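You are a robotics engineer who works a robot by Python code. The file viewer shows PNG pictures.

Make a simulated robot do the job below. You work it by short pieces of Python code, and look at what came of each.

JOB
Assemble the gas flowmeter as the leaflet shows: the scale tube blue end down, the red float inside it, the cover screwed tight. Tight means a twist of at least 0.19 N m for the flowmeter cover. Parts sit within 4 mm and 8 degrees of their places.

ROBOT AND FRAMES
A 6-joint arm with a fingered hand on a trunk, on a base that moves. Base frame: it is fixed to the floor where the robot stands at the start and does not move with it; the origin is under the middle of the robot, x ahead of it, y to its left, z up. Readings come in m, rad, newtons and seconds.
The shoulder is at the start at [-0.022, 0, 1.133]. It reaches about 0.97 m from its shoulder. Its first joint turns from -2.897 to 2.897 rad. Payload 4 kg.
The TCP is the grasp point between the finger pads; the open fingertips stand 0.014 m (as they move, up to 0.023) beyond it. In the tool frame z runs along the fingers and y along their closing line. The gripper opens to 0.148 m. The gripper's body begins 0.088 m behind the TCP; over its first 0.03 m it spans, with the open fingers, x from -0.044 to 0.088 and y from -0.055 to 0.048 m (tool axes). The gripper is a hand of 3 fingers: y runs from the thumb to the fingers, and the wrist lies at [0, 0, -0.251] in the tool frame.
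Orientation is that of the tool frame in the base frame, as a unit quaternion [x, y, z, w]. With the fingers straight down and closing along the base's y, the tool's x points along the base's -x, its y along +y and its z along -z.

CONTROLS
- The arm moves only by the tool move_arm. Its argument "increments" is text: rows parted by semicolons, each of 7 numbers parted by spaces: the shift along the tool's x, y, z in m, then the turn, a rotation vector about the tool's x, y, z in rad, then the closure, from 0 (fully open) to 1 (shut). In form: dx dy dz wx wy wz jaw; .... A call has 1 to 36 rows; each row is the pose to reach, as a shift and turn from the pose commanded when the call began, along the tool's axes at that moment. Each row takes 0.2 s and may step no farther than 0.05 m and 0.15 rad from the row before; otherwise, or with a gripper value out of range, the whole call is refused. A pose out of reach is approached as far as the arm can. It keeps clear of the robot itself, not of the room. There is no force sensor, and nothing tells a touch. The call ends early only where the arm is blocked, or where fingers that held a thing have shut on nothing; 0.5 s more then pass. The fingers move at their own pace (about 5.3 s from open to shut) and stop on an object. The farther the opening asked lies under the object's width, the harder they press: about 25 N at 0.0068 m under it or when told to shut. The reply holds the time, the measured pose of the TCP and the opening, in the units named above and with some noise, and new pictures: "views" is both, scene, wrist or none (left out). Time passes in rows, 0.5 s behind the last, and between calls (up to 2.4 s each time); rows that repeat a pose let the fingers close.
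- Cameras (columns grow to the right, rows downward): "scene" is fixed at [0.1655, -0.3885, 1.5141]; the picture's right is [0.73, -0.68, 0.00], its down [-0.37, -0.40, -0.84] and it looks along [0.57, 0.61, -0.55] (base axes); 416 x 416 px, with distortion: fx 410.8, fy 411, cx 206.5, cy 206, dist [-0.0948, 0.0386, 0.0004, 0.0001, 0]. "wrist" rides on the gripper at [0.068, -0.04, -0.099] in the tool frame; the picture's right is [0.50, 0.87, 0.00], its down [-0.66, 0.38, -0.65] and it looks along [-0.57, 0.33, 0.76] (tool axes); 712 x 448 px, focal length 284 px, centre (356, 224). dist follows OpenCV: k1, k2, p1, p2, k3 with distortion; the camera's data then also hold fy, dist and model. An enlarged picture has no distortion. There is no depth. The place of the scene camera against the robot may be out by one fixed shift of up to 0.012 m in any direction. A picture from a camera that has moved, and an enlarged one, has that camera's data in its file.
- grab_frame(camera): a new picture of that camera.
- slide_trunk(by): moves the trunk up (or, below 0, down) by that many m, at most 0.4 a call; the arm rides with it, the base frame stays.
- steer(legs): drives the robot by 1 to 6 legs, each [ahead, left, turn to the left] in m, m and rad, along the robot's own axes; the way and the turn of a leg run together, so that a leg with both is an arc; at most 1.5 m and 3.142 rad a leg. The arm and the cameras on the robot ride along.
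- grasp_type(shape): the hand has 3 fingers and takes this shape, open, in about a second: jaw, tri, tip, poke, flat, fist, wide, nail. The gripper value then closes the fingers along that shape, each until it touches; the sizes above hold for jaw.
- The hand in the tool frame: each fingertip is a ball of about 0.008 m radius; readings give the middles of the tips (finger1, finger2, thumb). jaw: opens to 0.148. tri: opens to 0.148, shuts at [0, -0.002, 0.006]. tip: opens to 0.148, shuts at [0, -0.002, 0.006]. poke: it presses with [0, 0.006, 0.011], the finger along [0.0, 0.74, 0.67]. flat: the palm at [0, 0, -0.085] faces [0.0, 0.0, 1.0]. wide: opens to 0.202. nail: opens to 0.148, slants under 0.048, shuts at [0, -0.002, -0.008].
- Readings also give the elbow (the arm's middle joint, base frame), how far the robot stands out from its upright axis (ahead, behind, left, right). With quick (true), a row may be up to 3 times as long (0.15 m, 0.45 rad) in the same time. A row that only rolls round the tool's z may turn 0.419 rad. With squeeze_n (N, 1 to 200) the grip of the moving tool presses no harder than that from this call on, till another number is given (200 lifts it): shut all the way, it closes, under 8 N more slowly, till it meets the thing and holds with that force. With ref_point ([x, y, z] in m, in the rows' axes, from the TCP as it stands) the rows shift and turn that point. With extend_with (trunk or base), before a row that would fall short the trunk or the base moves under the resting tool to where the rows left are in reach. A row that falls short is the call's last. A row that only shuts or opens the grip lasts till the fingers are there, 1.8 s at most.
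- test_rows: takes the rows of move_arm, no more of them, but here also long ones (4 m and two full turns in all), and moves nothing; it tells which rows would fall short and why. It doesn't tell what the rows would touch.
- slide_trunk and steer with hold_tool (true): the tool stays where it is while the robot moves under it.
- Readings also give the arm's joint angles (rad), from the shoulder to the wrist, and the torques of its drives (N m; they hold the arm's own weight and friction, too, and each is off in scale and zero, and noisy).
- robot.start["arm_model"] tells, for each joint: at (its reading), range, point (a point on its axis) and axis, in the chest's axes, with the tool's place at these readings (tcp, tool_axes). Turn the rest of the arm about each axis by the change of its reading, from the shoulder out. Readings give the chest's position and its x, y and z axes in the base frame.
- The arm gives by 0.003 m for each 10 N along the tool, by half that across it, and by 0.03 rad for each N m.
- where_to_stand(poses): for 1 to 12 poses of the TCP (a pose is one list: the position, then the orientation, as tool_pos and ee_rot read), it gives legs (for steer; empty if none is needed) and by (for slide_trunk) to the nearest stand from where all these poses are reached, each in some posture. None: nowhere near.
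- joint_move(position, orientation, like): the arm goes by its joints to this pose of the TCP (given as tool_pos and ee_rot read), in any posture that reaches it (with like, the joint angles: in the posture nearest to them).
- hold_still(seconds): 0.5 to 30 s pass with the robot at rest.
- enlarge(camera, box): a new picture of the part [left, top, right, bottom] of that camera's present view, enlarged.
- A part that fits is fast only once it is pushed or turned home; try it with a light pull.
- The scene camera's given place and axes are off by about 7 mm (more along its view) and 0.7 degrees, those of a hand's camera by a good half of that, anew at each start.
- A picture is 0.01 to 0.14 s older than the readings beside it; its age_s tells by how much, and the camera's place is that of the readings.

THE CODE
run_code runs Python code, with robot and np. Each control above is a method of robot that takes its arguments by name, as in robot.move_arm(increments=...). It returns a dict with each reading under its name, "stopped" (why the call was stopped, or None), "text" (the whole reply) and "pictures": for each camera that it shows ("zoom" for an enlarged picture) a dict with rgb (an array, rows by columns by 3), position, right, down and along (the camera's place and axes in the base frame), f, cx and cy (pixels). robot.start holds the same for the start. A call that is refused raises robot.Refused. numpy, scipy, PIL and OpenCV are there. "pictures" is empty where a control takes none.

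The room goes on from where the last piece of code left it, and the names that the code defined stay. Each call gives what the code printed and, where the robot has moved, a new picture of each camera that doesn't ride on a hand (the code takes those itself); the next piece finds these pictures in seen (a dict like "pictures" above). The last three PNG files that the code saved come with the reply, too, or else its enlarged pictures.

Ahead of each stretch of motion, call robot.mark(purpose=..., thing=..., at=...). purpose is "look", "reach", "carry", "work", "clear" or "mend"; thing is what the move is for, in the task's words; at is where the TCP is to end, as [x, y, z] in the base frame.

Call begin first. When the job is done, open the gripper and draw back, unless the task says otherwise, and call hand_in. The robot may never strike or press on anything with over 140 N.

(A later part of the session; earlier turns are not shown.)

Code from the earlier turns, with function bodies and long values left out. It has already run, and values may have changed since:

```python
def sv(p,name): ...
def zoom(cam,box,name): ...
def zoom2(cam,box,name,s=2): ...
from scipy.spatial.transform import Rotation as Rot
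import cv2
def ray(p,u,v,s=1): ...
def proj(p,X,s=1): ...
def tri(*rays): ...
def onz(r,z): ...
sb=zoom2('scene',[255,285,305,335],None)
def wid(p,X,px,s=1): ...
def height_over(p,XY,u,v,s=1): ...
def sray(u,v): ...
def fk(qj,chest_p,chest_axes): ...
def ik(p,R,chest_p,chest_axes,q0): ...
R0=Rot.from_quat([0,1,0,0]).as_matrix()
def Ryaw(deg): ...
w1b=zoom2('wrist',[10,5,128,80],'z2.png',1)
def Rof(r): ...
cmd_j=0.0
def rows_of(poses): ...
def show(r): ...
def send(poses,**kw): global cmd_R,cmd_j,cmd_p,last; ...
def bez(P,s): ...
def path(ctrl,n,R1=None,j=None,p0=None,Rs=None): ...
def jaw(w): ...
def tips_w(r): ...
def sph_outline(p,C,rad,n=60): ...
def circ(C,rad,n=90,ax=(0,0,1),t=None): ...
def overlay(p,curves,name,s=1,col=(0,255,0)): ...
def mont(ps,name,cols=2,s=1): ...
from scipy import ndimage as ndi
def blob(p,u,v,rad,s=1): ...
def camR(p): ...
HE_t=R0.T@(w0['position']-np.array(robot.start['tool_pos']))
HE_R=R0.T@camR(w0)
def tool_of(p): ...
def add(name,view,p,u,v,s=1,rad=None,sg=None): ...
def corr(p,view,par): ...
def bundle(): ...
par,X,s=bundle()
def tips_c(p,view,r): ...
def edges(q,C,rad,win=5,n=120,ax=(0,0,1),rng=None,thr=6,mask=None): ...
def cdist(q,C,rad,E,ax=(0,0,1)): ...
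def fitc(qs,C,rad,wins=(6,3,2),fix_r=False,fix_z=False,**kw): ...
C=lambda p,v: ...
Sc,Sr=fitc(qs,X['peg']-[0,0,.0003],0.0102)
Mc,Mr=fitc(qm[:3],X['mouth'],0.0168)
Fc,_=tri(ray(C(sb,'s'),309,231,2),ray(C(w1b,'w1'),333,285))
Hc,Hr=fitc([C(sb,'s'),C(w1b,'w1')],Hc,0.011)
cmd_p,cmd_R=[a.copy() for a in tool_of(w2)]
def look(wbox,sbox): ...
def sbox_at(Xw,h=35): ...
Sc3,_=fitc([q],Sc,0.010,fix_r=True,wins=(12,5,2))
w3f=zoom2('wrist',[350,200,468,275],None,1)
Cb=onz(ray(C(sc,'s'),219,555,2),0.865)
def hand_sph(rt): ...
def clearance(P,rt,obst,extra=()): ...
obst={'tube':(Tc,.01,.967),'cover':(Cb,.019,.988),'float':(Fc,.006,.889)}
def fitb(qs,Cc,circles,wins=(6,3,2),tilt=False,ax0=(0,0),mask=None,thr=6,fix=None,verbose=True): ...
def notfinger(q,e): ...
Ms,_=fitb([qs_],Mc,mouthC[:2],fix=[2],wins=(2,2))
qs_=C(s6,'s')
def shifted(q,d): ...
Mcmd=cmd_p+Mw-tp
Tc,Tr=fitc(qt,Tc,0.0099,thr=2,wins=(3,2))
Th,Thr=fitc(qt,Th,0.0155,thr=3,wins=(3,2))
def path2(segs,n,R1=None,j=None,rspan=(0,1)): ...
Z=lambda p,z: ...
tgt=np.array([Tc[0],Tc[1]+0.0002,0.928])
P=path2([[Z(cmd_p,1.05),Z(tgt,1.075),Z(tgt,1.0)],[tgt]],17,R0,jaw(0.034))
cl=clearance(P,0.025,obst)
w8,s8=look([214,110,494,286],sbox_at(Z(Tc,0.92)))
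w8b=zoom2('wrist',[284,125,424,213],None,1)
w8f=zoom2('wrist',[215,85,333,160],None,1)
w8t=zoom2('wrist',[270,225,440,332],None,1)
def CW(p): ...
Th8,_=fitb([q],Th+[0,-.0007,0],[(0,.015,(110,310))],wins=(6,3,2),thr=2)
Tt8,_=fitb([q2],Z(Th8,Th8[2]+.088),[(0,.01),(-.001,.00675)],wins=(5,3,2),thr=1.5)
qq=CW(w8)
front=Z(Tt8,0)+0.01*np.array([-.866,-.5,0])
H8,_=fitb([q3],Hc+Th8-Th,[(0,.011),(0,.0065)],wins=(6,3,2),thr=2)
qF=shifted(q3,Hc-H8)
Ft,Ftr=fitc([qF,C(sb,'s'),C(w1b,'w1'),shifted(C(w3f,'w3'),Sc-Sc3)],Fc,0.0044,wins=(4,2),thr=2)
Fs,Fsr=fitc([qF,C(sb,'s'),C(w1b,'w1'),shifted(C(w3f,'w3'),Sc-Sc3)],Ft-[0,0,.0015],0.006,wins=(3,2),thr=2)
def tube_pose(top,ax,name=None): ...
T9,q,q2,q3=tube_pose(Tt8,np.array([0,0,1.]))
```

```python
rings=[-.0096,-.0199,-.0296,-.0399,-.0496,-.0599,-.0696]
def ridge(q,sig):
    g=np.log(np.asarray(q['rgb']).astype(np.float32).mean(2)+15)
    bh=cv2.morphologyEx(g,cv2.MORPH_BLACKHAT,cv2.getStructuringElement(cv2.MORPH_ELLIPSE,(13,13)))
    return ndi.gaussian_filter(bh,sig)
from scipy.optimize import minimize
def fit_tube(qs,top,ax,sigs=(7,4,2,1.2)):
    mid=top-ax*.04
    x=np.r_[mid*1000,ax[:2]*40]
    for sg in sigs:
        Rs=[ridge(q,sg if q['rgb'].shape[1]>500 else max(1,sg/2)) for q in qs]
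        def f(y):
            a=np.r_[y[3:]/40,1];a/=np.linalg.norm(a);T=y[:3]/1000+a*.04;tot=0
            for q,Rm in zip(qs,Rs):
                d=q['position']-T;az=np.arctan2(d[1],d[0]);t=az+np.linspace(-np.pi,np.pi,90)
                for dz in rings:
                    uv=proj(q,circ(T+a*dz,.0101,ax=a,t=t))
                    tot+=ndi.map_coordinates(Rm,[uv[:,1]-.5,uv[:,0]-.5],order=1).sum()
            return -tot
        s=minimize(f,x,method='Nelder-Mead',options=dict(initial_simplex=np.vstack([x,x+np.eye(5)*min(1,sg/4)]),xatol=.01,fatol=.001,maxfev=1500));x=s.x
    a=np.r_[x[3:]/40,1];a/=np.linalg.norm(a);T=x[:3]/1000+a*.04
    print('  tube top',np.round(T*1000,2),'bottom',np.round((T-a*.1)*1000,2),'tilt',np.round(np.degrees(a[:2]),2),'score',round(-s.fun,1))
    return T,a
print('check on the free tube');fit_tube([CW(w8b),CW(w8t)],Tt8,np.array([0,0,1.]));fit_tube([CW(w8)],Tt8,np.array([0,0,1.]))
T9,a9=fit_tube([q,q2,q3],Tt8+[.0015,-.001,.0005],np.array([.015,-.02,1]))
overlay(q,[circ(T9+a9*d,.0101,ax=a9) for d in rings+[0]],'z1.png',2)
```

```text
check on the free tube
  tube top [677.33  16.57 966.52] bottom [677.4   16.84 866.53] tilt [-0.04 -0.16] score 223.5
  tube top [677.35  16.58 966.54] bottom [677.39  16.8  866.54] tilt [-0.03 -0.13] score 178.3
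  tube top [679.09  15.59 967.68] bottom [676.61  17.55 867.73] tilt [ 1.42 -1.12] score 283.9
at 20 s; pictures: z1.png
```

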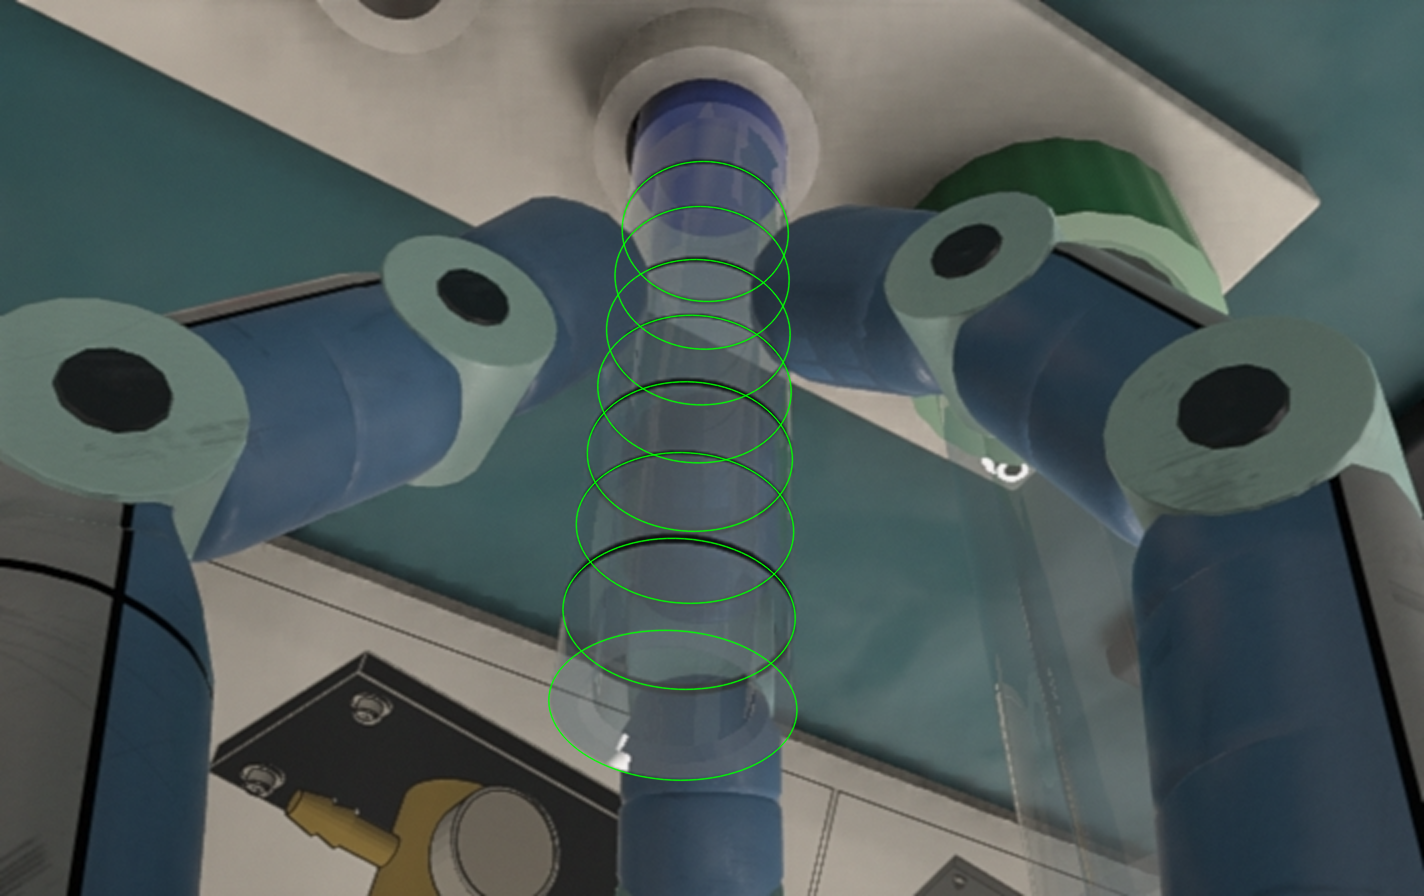

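```python
def upright(a):
    w=np.cross(a,[0,0,1.]);n=np.linalg.norm(w)
    return Rot.from_rotvec(w/n*np.arcsin(n)).as_matrix() if n>1e-9 else np.eye(3)
def place(B,a,goal,frac=1.0):
    """tool pose that brings point B of the held part to goal with its axis a upright"""
    U=Rot.from_rotvec(Rot.from_matrix(upright(a)).as_rotvec()*frac).as_matrix()
    return np.array(goal)-U@(B-cmd_p),U@cmd_R
B9=T9-a9*.1
tubeT_t=cmd_R.T@(T9-cmd_p);tubeA_t=cmd_R.T@a9
tgt,Rt=place(B9,a9,Mcmd+[0,0,.008])
P=path2([[cmd_p+[0,0,.06]],[Z(cmd_p,1.13),Z(tgt,1.15),Z(tgt,1.02)],[tgt]],19,Rt,rspan=(0.3,0.9))
cl=clearance(P,0.017,{'cover':obst['cover']},extra=[(np.array([0,0,.055]),.012)]);print(cl,tgt)
print(np.array([p[0] for p in P]))
assert cl['cover']>0.012
robot.mark(purpose='carry',thing='scale tube',at=(tgt-[0,0,.021]).tolist())
r10=send(P)
def tube_views():
    return [CW(zoom2('wrist',b,None,1)) for b in ([200,110,510,305],[270,225,440,332],[294,105,412,180])]
qv=tube_views()
T10,a10=fit_tube(qv,cmd_p+cmd_R@tubeT_t,cmd_R@tubeA_t)
s10=zoom2('scene',sbox_at(Mc+[0,0,.04]),None);qs_=C(s10,'s')
overlay(qv[0],[circ(T10+a10*d,.0101,ax=a10) for d in rings+[0]],'z1.png',2)
overlay(qv[2],[circ(Mcmd,.0165),circ(Mcmd,.012),circ(T10-a10*.1,.01,ax=a10)],'z2.png',2)
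overlay(qs_,[circ(T10+a10*d+Ms-Mcmd,.0101,ax=a10) for d in [rings[0],rings[-1],-.1]],'z3.png',3)
```

```text
{'cover': np.float64(0.0104)} [0.7033 0.2211 1.001 ]
[[0.6772 0.0172 0.9308]
 [0.6772 0.0172 0.939 ]
 [0.6772 0.0172 0.9524]
 [0.6772 0.0172 0.9707]
 [0.6773 0.0173 0.9933]
 [0.6777 0.0208 1.0194]
 [0.679  0.0312 1.0468]
 [0.6814 0.0499 1.0721]
 [0.6847 0.076  1.0918]
 [0.6887 0.1068 1.1038]
 [0.6928 0.1393 1.1068]
 [0.6967 0.1699 1.1004]
 [0.6999 0.1948 1.0853]
 [0.702  0.2109 1.0647]
 [0.703  0.2186 1.0435]
 [0.7033 0.221  1.0254]
 [0.7033 0.2211 1.012 ]
 [0.7033 0.2211 1.0038]
 [0.7033 0.2211 1.001 ]]
Traceback (most recent call last):
  File "code31", line 15, in <module>
    assert cl['cover']>0.012
           ^^^^^^^^^^^^^^^^^
AssertionError
at 20 s; pictures: none, as the robot has not moved
```

```python
P=path2([[cmd_p+[0,0,.09]],[Z(cmd_p,1.135),Z(tgt,1.13),Z(tgt,1.02)],[tgt]],19,Rt,rspan=(0.3,0.9))
cl=clearance(P,0.017,{'cover':obst['cover']},extra=[(np.array([0,0,.055]),.012)]);print(cl,tgt)
assert cl['cover']>0.012
robot.mark(purpose='carry',thing='scale tube',at=(tgt-[0,0,.021]).tolist())
r10=send(P)
def tube_views():
    return [CW(zoom2('wrist',b,None,1)) for b in ([200,110,510,305],[270,225,440,332],[294,105,412,180])]
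qv=tube_views()
T10,a10=fit_tube(qv,cmd_p+cmd_R@tubeT_t,cmd_R@tubeA_t)
s10=zoom2('scene',sbox_at(Mc+[0,0,.04]),None);qs_=C(s10,'s')
overlay(qv[0],[circ(T10+a10*d,.0101,ax=a10) for d in rings+[0]],'z1.png',2)
overlay(qv[2],[circ(Mcmd,.0165),circ(Mcmd,.012),circ(T10-a10*.1,.01,ax=a10)],'z2.png',2)
overlay(qs_,[circ(T10+a10*d+Ms-Mcmd,.0101,ax=a10) for d in [rings[0],rings[-1],-.1]],'z3.png',3)
```

```text
{'cover': np.float64(0.0184)} [0.7033 0.2211 1.001 ]
t 24.2 stopped None pos [0.7036, 0.2211, 1.0025] cmd [0.7033 0.2211 1.001 ] rot err [-0.0004  0.0028 -0.002 ] grip 0.0184
  tips [[0.0127, 0.007, 0.0055], [-0.0125, 0.0076, 0.0056], [-0.0001, -0.0173, 0.0055]] 
  q [-0.333, 0.51, 0.0, 1.532, -0.08, 0.967, -1.194] tau [-1.66, -18.65, 0.04, -6.09, -0.06, -0.37, 0.11]
  tube top [ 702.41  219.85 1040.7 ] bottom [705.26 219.86 940.74] tilt [-1.63 -0.  ] score 284.7
at 24 s; pictures: scene, z1.png, z2.png, z3.png
```

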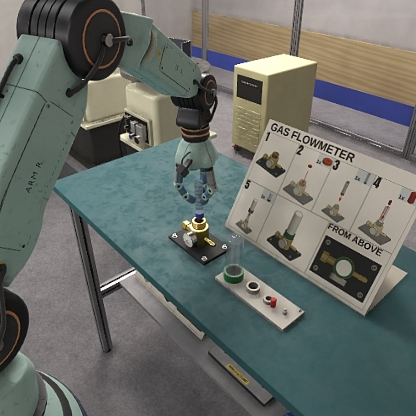

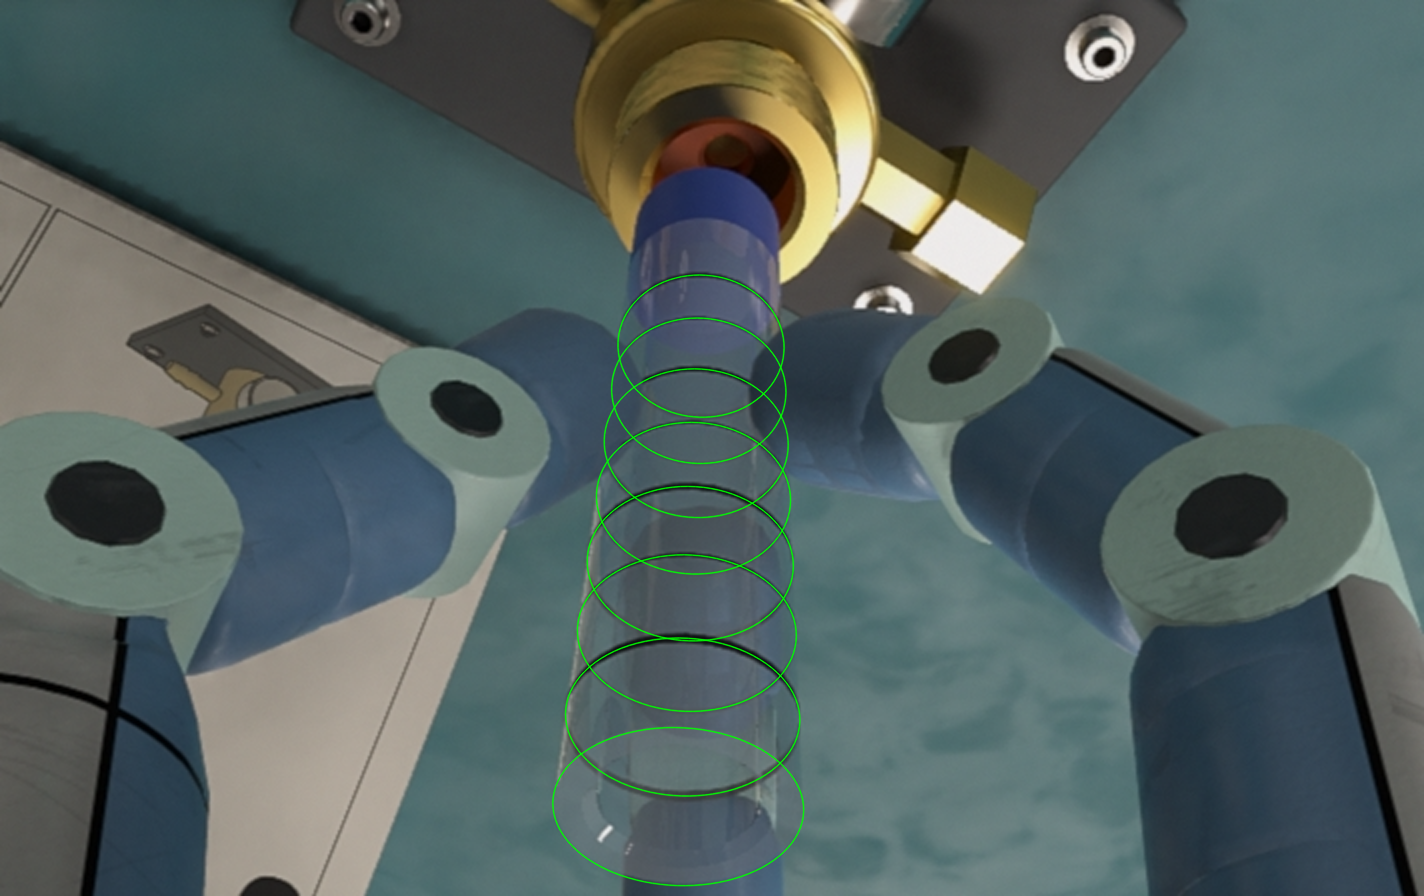

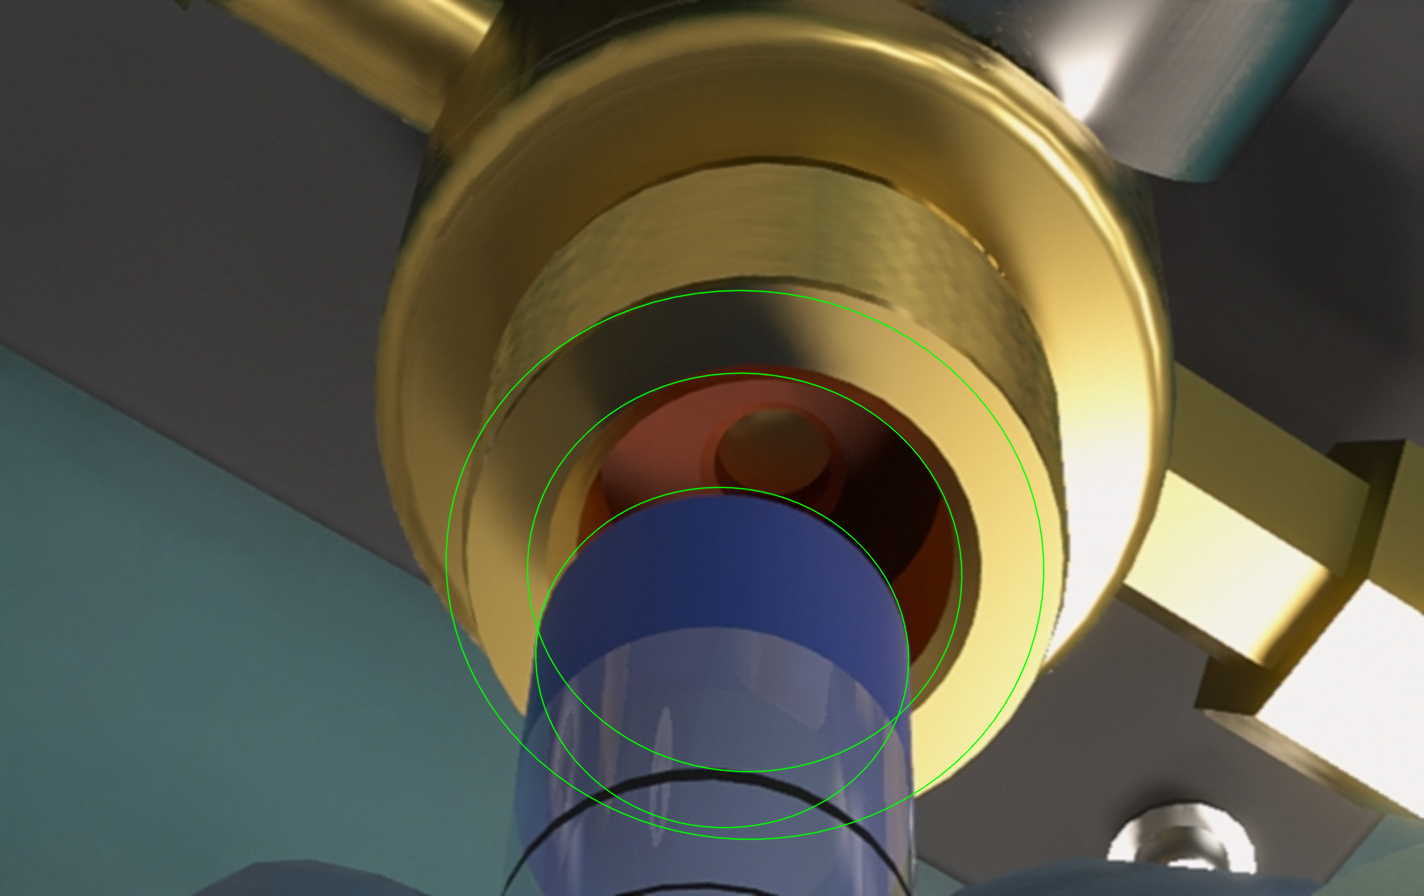

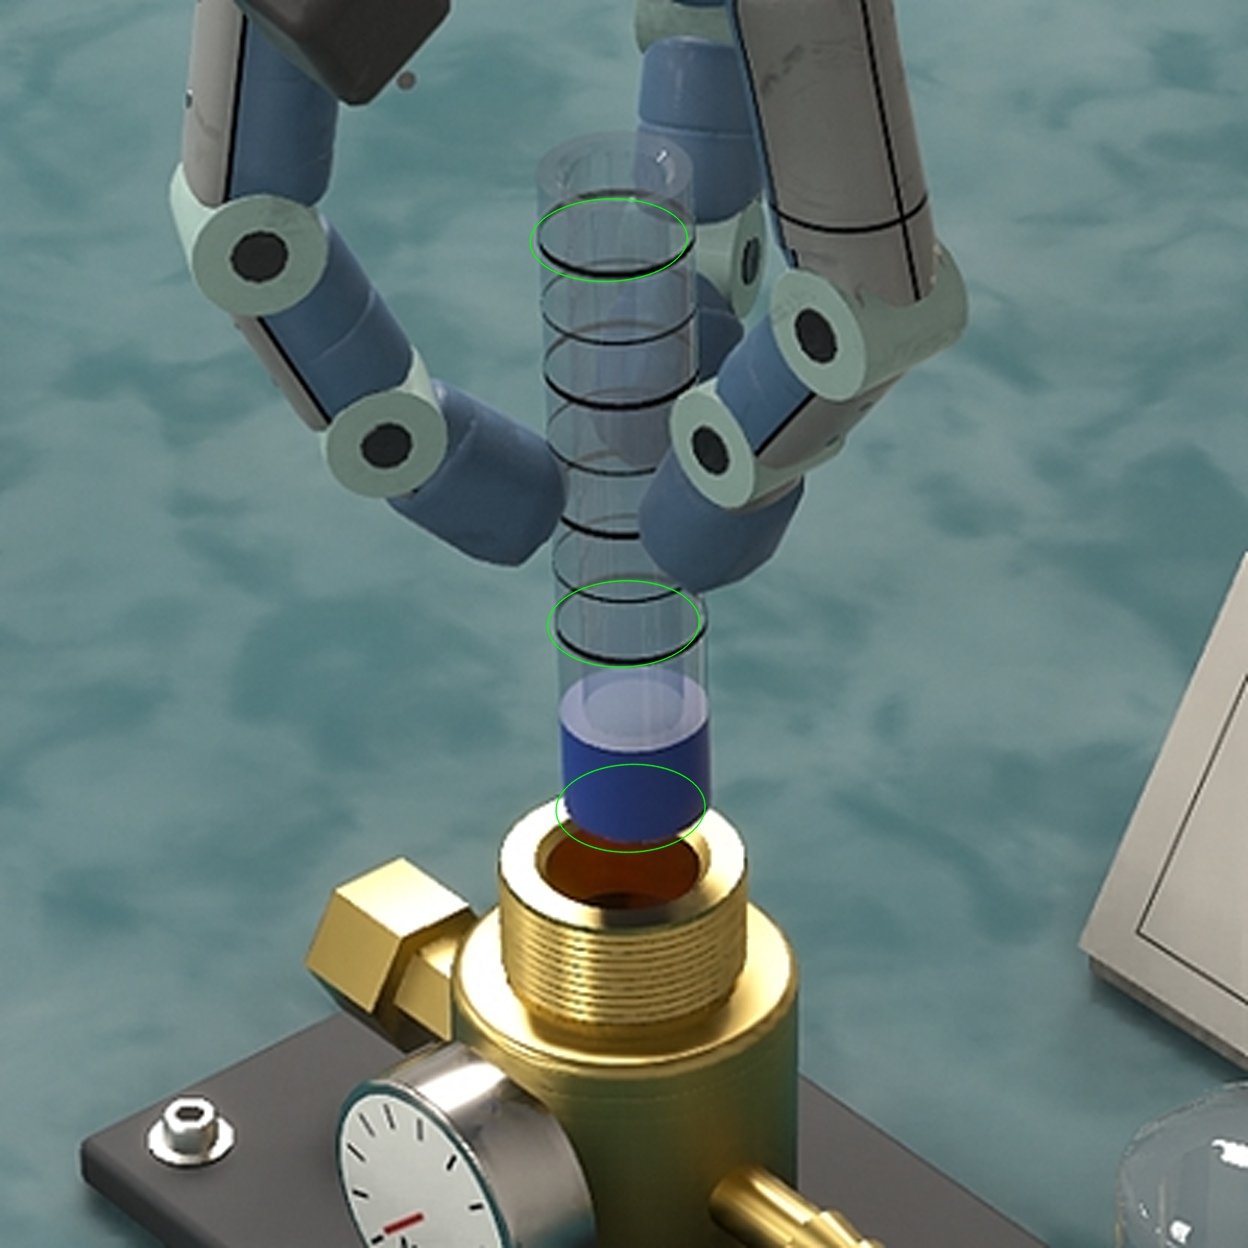

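```python
Mw,_=fitb([qv[2]],Mcmd+[-.0009,.0008,0],[(0,.012,(95,295)),(0,.0165,(70,100)),(0,.0165,(300,330))],wins=(5,3,2))
Ts,as_=fit_tube([qs_],T10+Ms-Mw,a10,sigs=(3,2))
print('wrist: bottom rel mouth',(T10-a10*.1-Mw)*1000,' scene',(Ts-as_*.1-Ms)*1000)
Tj,aj=fit_tube(qv+[shifted(qs_,Mw-Ms)]*2,T10,a10,sigs=(2,1.2))
print('joint',(Tj-aj*.1-Mw)*1000)
overlay(qs_,[circ(T10+a10*d+Ms-Mw,.0101,ax=a10) for d in [rings[0],rings[-1],-.099]],'z3.png',3)
```

```text
fit [703.38 221.1  932.36] tilt deg [0. 0.] [(63, -0.02), (12, -0.26), (12, 0.36)]
  tube top [ 704.82  222.14 1039.95] bottom [707.01 221.48 939.97] tilt [-1.25  0.37] score 272.8
wrist: bottom rel mouth [ 1.8782 -1.2417  8.3812]  scene [3.1415 0.2719 7.1694]
  tube top [ 701.88  219.56 1041.39] bottom [704.99 219.64 941.43] tilt [-1.78 -0.04] score 805.2
joint [ 1.6042 -1.4574  9.0732]
at 24 s; pictures: z3.png
```

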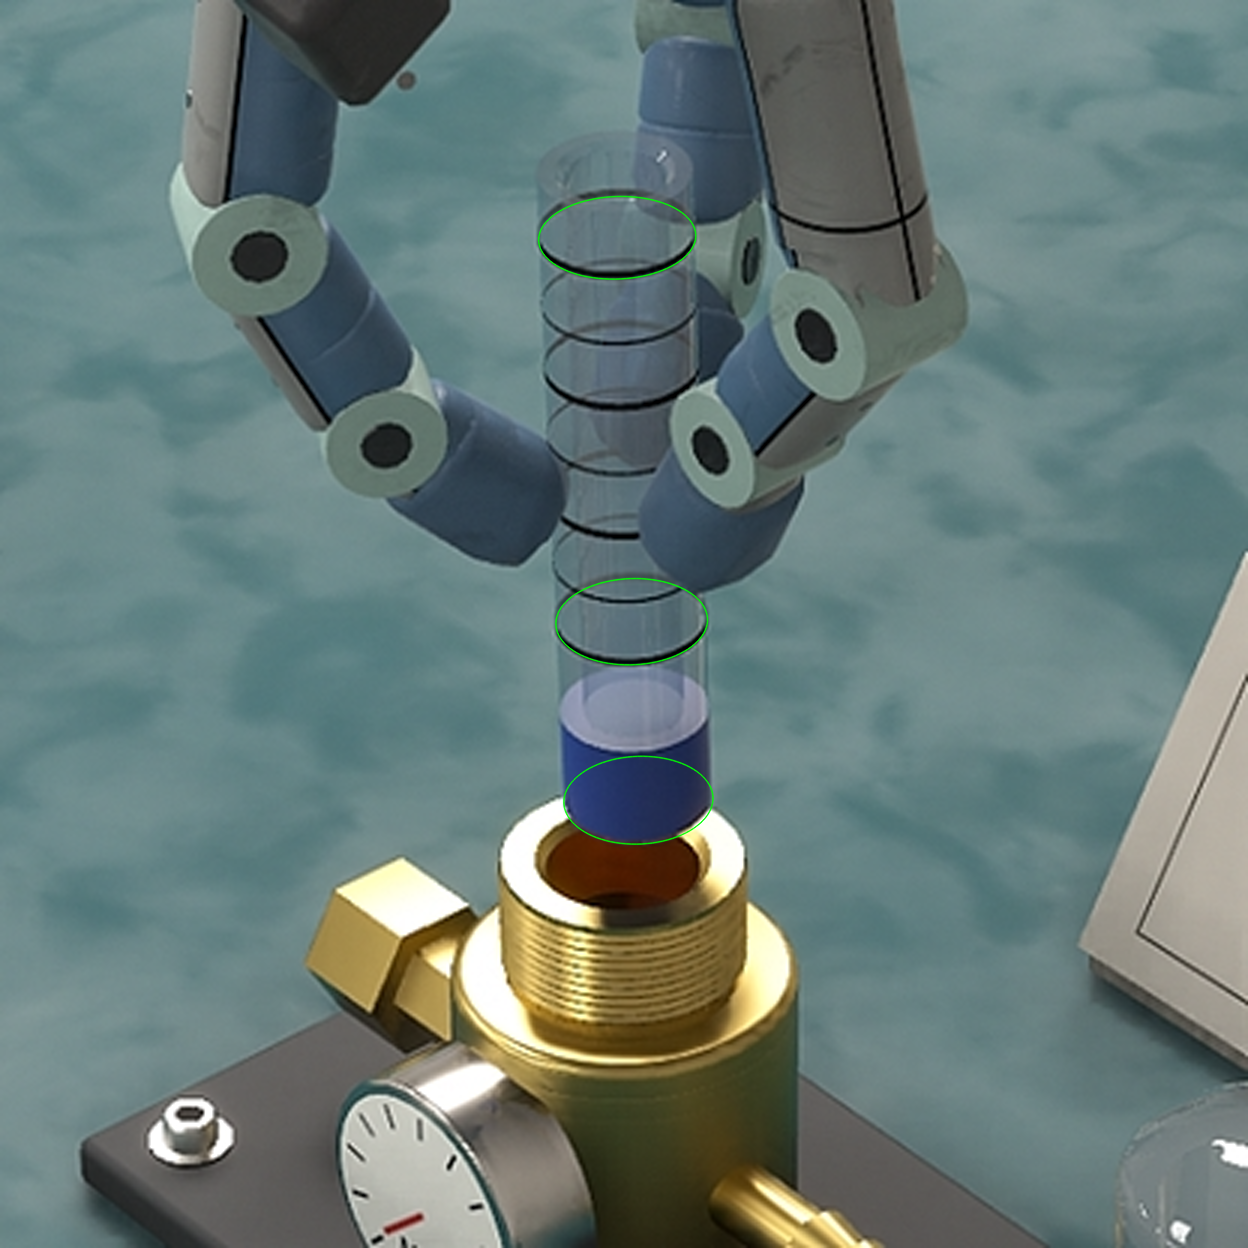

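```python
Tm=(T10+Tj)/2;am_=(a10+aj)/2;Bm=Tm-am_*.1
tubeT_t=cmd_R.T@(Tm-cmd_p);tubeA_t=cmd_R.T@am_
P=[]
for fr,h in ((.4,.0078),(.85,.006),(1,.0035),(1,.001),(1,-.002),(1,-.0055),(1,-.009),(1,-.012),(1,-.0138),(1,-.0145)):
    g=Bm+(Mw+[.0003,0,0]-Bm)*fr;g[2]=Mw[2]+h
    p_,R_=place(Bm,am_,g,fr);P.append((p_,R_,1.0))
r11=send(P)
qv=tube_views()
T11,a11=fit_tube(qv,cmd_p+cmd_R@tubeT_t,cmd_R@tubeA_t)
s11=zoom2('scene',sbox_at(Mc+[0,0,.04]),None);qs_=C(s11,'s')
Ts,as_=fit_tube([qs_],Ms+[0,0,.087],np.array([0,0,1.]),sigs=(3,2))
overlay(qv[0],[circ(T11+a11*d,.0101,ax=a11) for d in rings+[0]],'z1.png',1)
overlay(qv[2],[],'z2.png',1)
overlay(qs_,[circ(Ms+[0,0,.087+d],.0101) for d in [rings[0],rings[-1]]],'z3.png',3)
```

```text
t 26.7 stopped None pos [0.7034, 0.2238, 0.9799] cmd [0.7036 0.2225 0.9778] rot err [-0.     -0.0091 -0.0042] grip 0.0178
  tips [[0.0137, 0.0074, 0.0051], [-0.0132, 0.007, 0.0055], [-0.0003, -0.0155, 0.005]] 
  q [-0.332, 0.552, 0.0, 1.529, -0.075, 0.948, -1.197] tau [-1.09, -17.01, 0.45, -4.86, -0.08, -0.3, 0.13]
  tube top [ 704.21  221.28 1017.99] bottom [703.49 221.58 917.99] tilt [ 0.42 -0.17] score 283.6
  tube top [ 705.23  223.25 1018.63] bottom [704.92 223.04 918.63] tilt [0.18 0.12] score 266.1
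at 27 s; pictures: scene, z1.png, z2.png, z3.png
```

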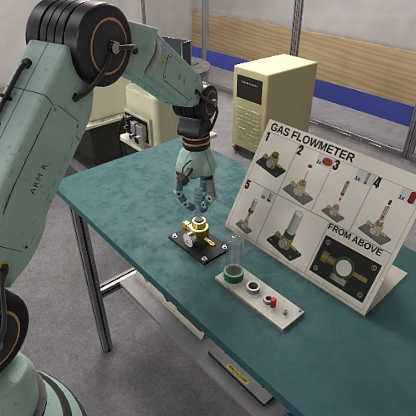

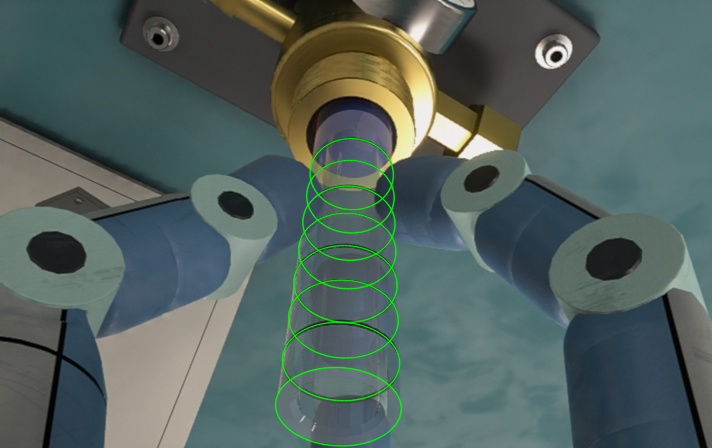

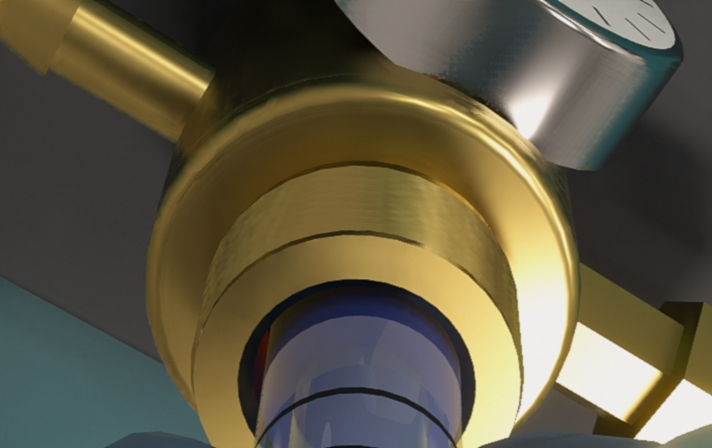

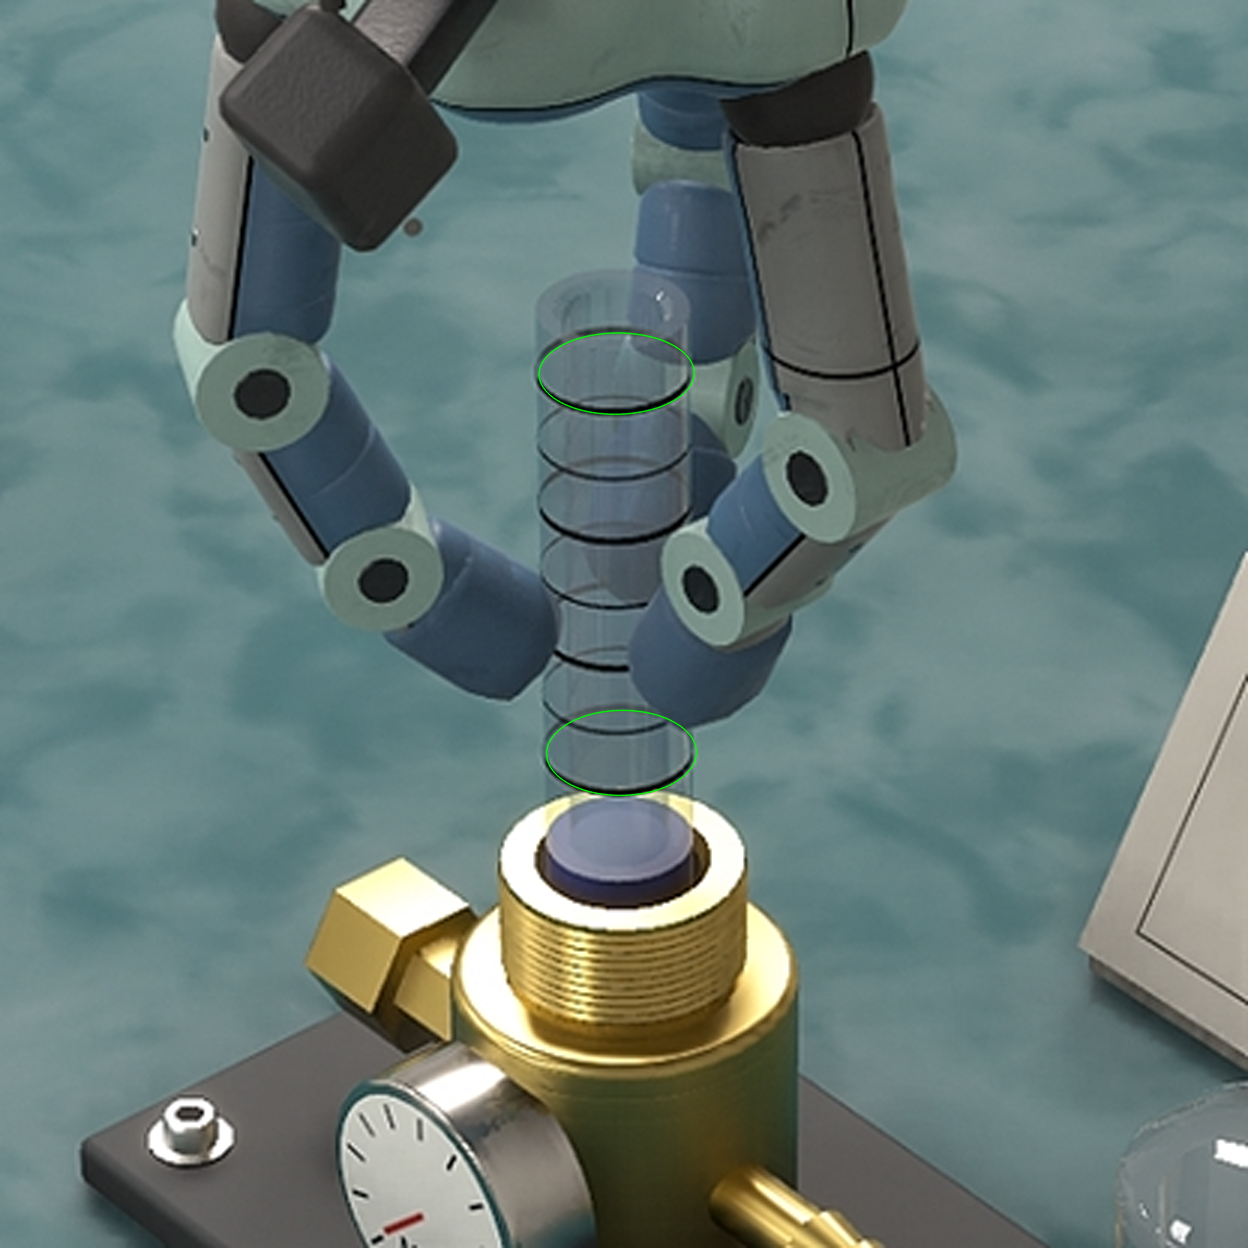

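```python
robot.mark(purpose='clear',thing='scale tube',at=cmd_p.tolist())
r12=send([(cmd_p,cmd_R,jaw(0.034))])
qv=tube_views()
T12,a12=fit_tube(qv,T11,a11)
Mw,_=fitb([qv[2]],Mw,[(0,.012,(120,300))],wins=(8,4,2))
print('tube bottom rel mouth',(T12-a12*.1-Mw)*1000,'top',(T12-Mw)*1000)
overlay(qv[0],[circ(T12+a12*d,.0101,ax=a12) for d in rings+[0]],'z1.png',1)
assert np.linalg.norm(a12[:2])<0.04
Fcmd=np.array([0.6714,-0.0446,0.8886])
tgt=np.array([0.6716,-0.0438,0.8903]);RF=Ryaw(-15)
P=path2([[Z(cmd_p,1.045)],[Z(cmd_p,1.10),Z(tgt,1.14),Z(tgt,0.93)],[tgt]],19,RF,rspan=(0.25,0.8))
P=[(p,R,jaw(0.034) if i<7 else jaw(0.023)) for i,(p,R,j) in enumerate(P)]
obst={'tube':(T12,.01,1.02),'cover':(Cb,.019,.986),'float':(Fcmd,.006,.889),'peg':(Sc,.003,.880),'holder':(Hc,.011,.8756)}
print(np.array([p[0] for p in P]))
cl=clearance(P,0.025,obst);cl2=clearance(P,0.0195,obst);print(cl,cl2)
assert cl['tube']>0.002 and cl2['cover']>0.015
robot.mark(purpose='reach',thing='red float',at=tgt.tolist())
r13=send(P)
w13=CW(zoom2('wrist',[294,170,412,245],None,1));s13=C(zoom2('scene',sbox_at(Fc),None),'s')
floatC=[(0,.0045),(-.0015,.006)]
F13,_=fitb([w13],Fcmd,floatC,wins=(8,4,2),thr=3)
print('float top in tool',cmd_R.T@(F13-cmd_p)*1000)
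overlay(w13,[circ(F13,.0045),circ(F13-[0,0,.0015],.006),circ(F13-[0,0,.0205],.006)],'z2.png',2);overlay(s13,[],'z3.png',2)
```

```text
t 27.7 stopped None pos [0.7031, 0.2236, 0.9792] cmd [0.7036 0.2225 0.9778] rot err [-0.     -0.0071 -0.0042] grip 0.0355
  tips [[0.0221, 0.0116, 0.0055], [-0.0219, 0.0124, 0.005], [0.0003, -0.0252, 0.0049]] 
  q [-0.332, 0.553, 0.0, 1.529, -0.075, 0.946, -1.197] tau [-1.28, -18.68, 0.06, -5.92, -0.07, -0.26, 0.14]
  tube top [ 704.25  221.27 1019.41] bottom [703.61 221.63 919.41] tilt [ 0.37 -0.21] score 303.9
  fit [703.56 220.9  932.37] tilt deg [0. 0.] [(60, 0.0)]
tube bottom rel mouth [  0.0498   0.7288 -12.9563] top [ 0.6884  0.369  87.0411]
[[ 0.7036  0.2225  0.9811]
 [ 0.7036  0.2225  0.991 ]
 [ 0.7036  0.2225  1.0071]
 [ 0.7036  0.2225  1.0291]
 [ 0.7032  0.2192  1.0556]
 [ 0.7002  0.1944  1.0745]
 [ 0.6962  0.161   1.0849]
 [ 0.6917  0.1236  1.0889]
 [ 0.687   0.0844  1.0861]
 [ 0.6824  0.0461  1.0755]
 [ 0.6783  0.0118  1.0564]
 [ 0.6751 -0.0148  1.0297]
 [ 0.673  -0.0318  0.9989]
 [ 0.672  -0.0404  0.9685]
 [ 0.6716 -0.0435  0.9415]
 [ 0.6716 -0.0438  0.9196]
 [ 0.6716 -0.0438  0.9035]
 [ 0.6716 -0.0438  0.8936]
 [ 0.6716 -0.0438  0.8903]]
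{'tube': np.float64(0.0034), 'cover': np.float64(0.0565), 'float': np.float64(0.0077), 'peg': np.float64(-0.0021), 'holder': np.float64(0.0035)} {'tube': np.float64(-0.0021), 'cover': np.float64(0.0574), 'float': np.float64(0.0022), 'peg': np.float64(0.0002), 'holder': np.float64(0.0007)}
t 31.7 stopped None pos [0.6725, -0.044, 0.8907] cmd [ 0.6716 -0.0438  0.8903] rot err [-0.002   0.0003  0.0032] grip 0.0224
  tips [[0.017, 0.0091, 0.0057], [-0.0163, 0.0093, 0.0055], [-0.0004, -0.0205, 0.0053]] 
  q [0.183, 0.585, 0.0, 1.778, 0.033, 0.653, -1.52] tau [-0.1, -18.31, 0.12, -4.67, -0.09, -0.36, 0.08]
  fit [671.12 -44.19 887.74] tilt deg [0. 0.] [(112, -0.07), (120, 0.06)]
float top in tool [ 0.3644 -0.4978  2.5569]
at 32 s; pictures: scene, z1.png, z2.png, z3.png
```

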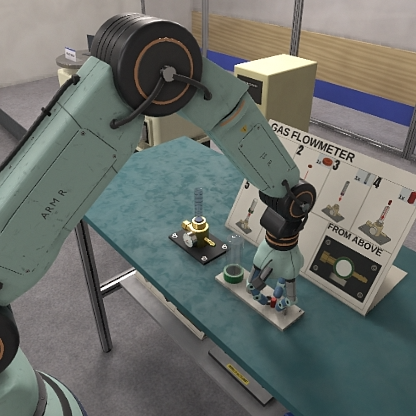

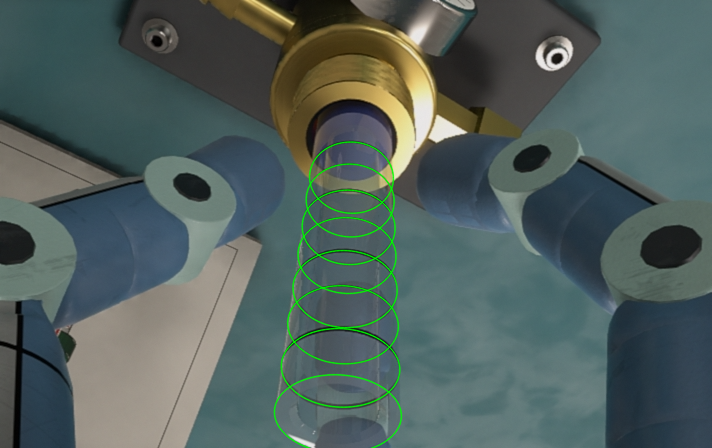

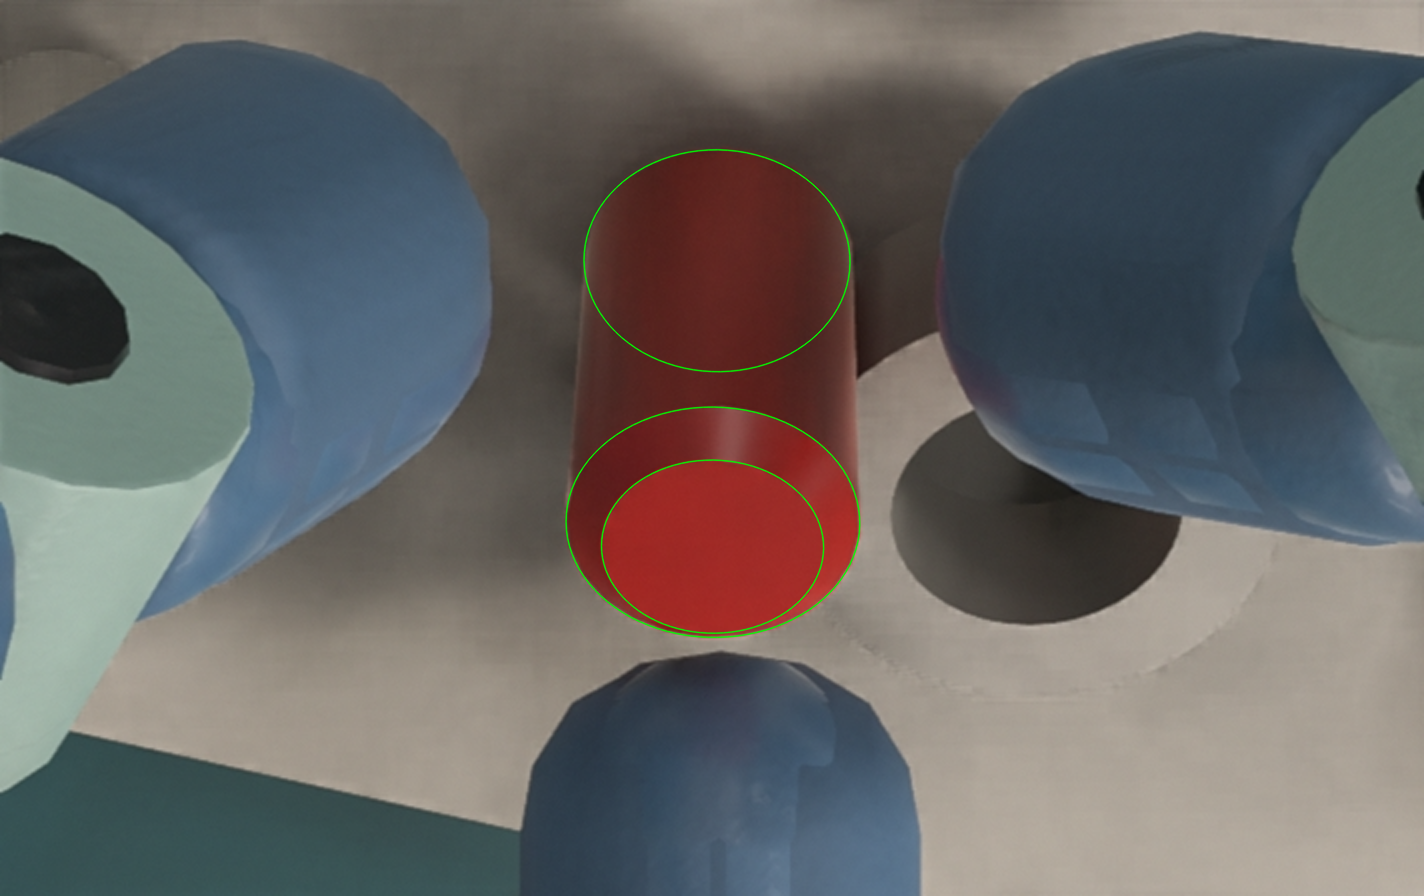

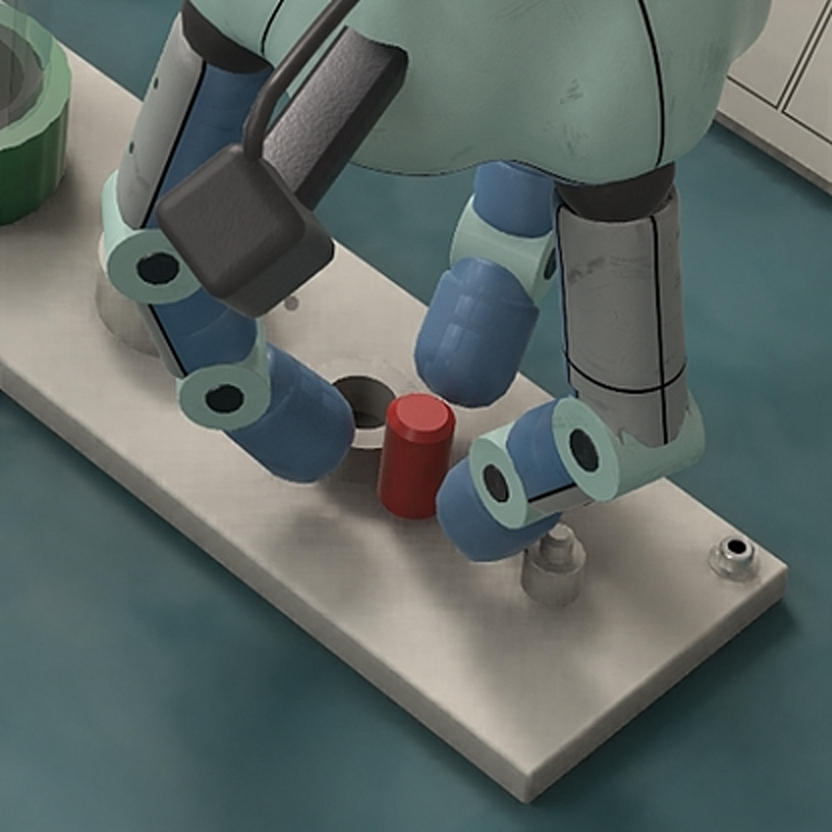

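```python
tgt=cmd_p+[-0.0003,0,-0.0012]
r14=send([(tgt,RF,1.0),(tgt,RF,1.0)],squeeze_n=6)
w14=CW(zoom2('wrist',[294,170,412,245],None,1));s14=C(zoom2('scene',sbox_at(Fc),None),'s')
F14,_=fitb([w14],F13+[0,0,.0005],floatC,wins=(8,4,2),thr=3,mask=notfinger)
print('float top in tool',cmd_R.T@(F14-cmd_p)*1000)
overlay(w14,[circ(F14,.0045),circ(F14-[0,0,.0015],.006),circ(F14-[0,0,.0205],.006)],'z2.png',2);overlay(s14,[],'z3.png',2)
st=C(zoom2('scene',sbox_at(Mc+[0,0,.04]),None),'s')
Ts,as_=fit_tube([st],Ms+[0,0,.087],np.array([0,0,1.]),sigs=(3,2));overlay(st,[],'z1.png',1)
```

```text
t 32.6 stopped None pos [0.6722, -0.0445, 0.8903] cmd [ 0.6713 -0.0438  0.8891] rot err [-0.002   0.0003  0.0032] grip 0.0043
  tips [[0.0118, 0.0056, 0.0073], [-0.0124, 0.0058, 0.0069], [0.0001, -0.012, 0.007]] 
  q [0.183, 0.586, 0.0, 1.78, 0.033, 0.651, -1.52] tau [-0.86, -17.8, 0.23, -4.63, 0.15, -0.21, 0.11]
  fit [671.03 -43.28 888.52] tilt deg [0. 0.] [(82, 0.17), (65, -0.17)]
float top in tool [0.3962 0.4288 0.5754]
  tube top [ 705.74  223.77 1018.21] bottom [705.4  223.55 918.21] tilt [0.19 0.13] score 296.7
at 33 s; pictures: scene, z2.png, z3.png, z1.png
```

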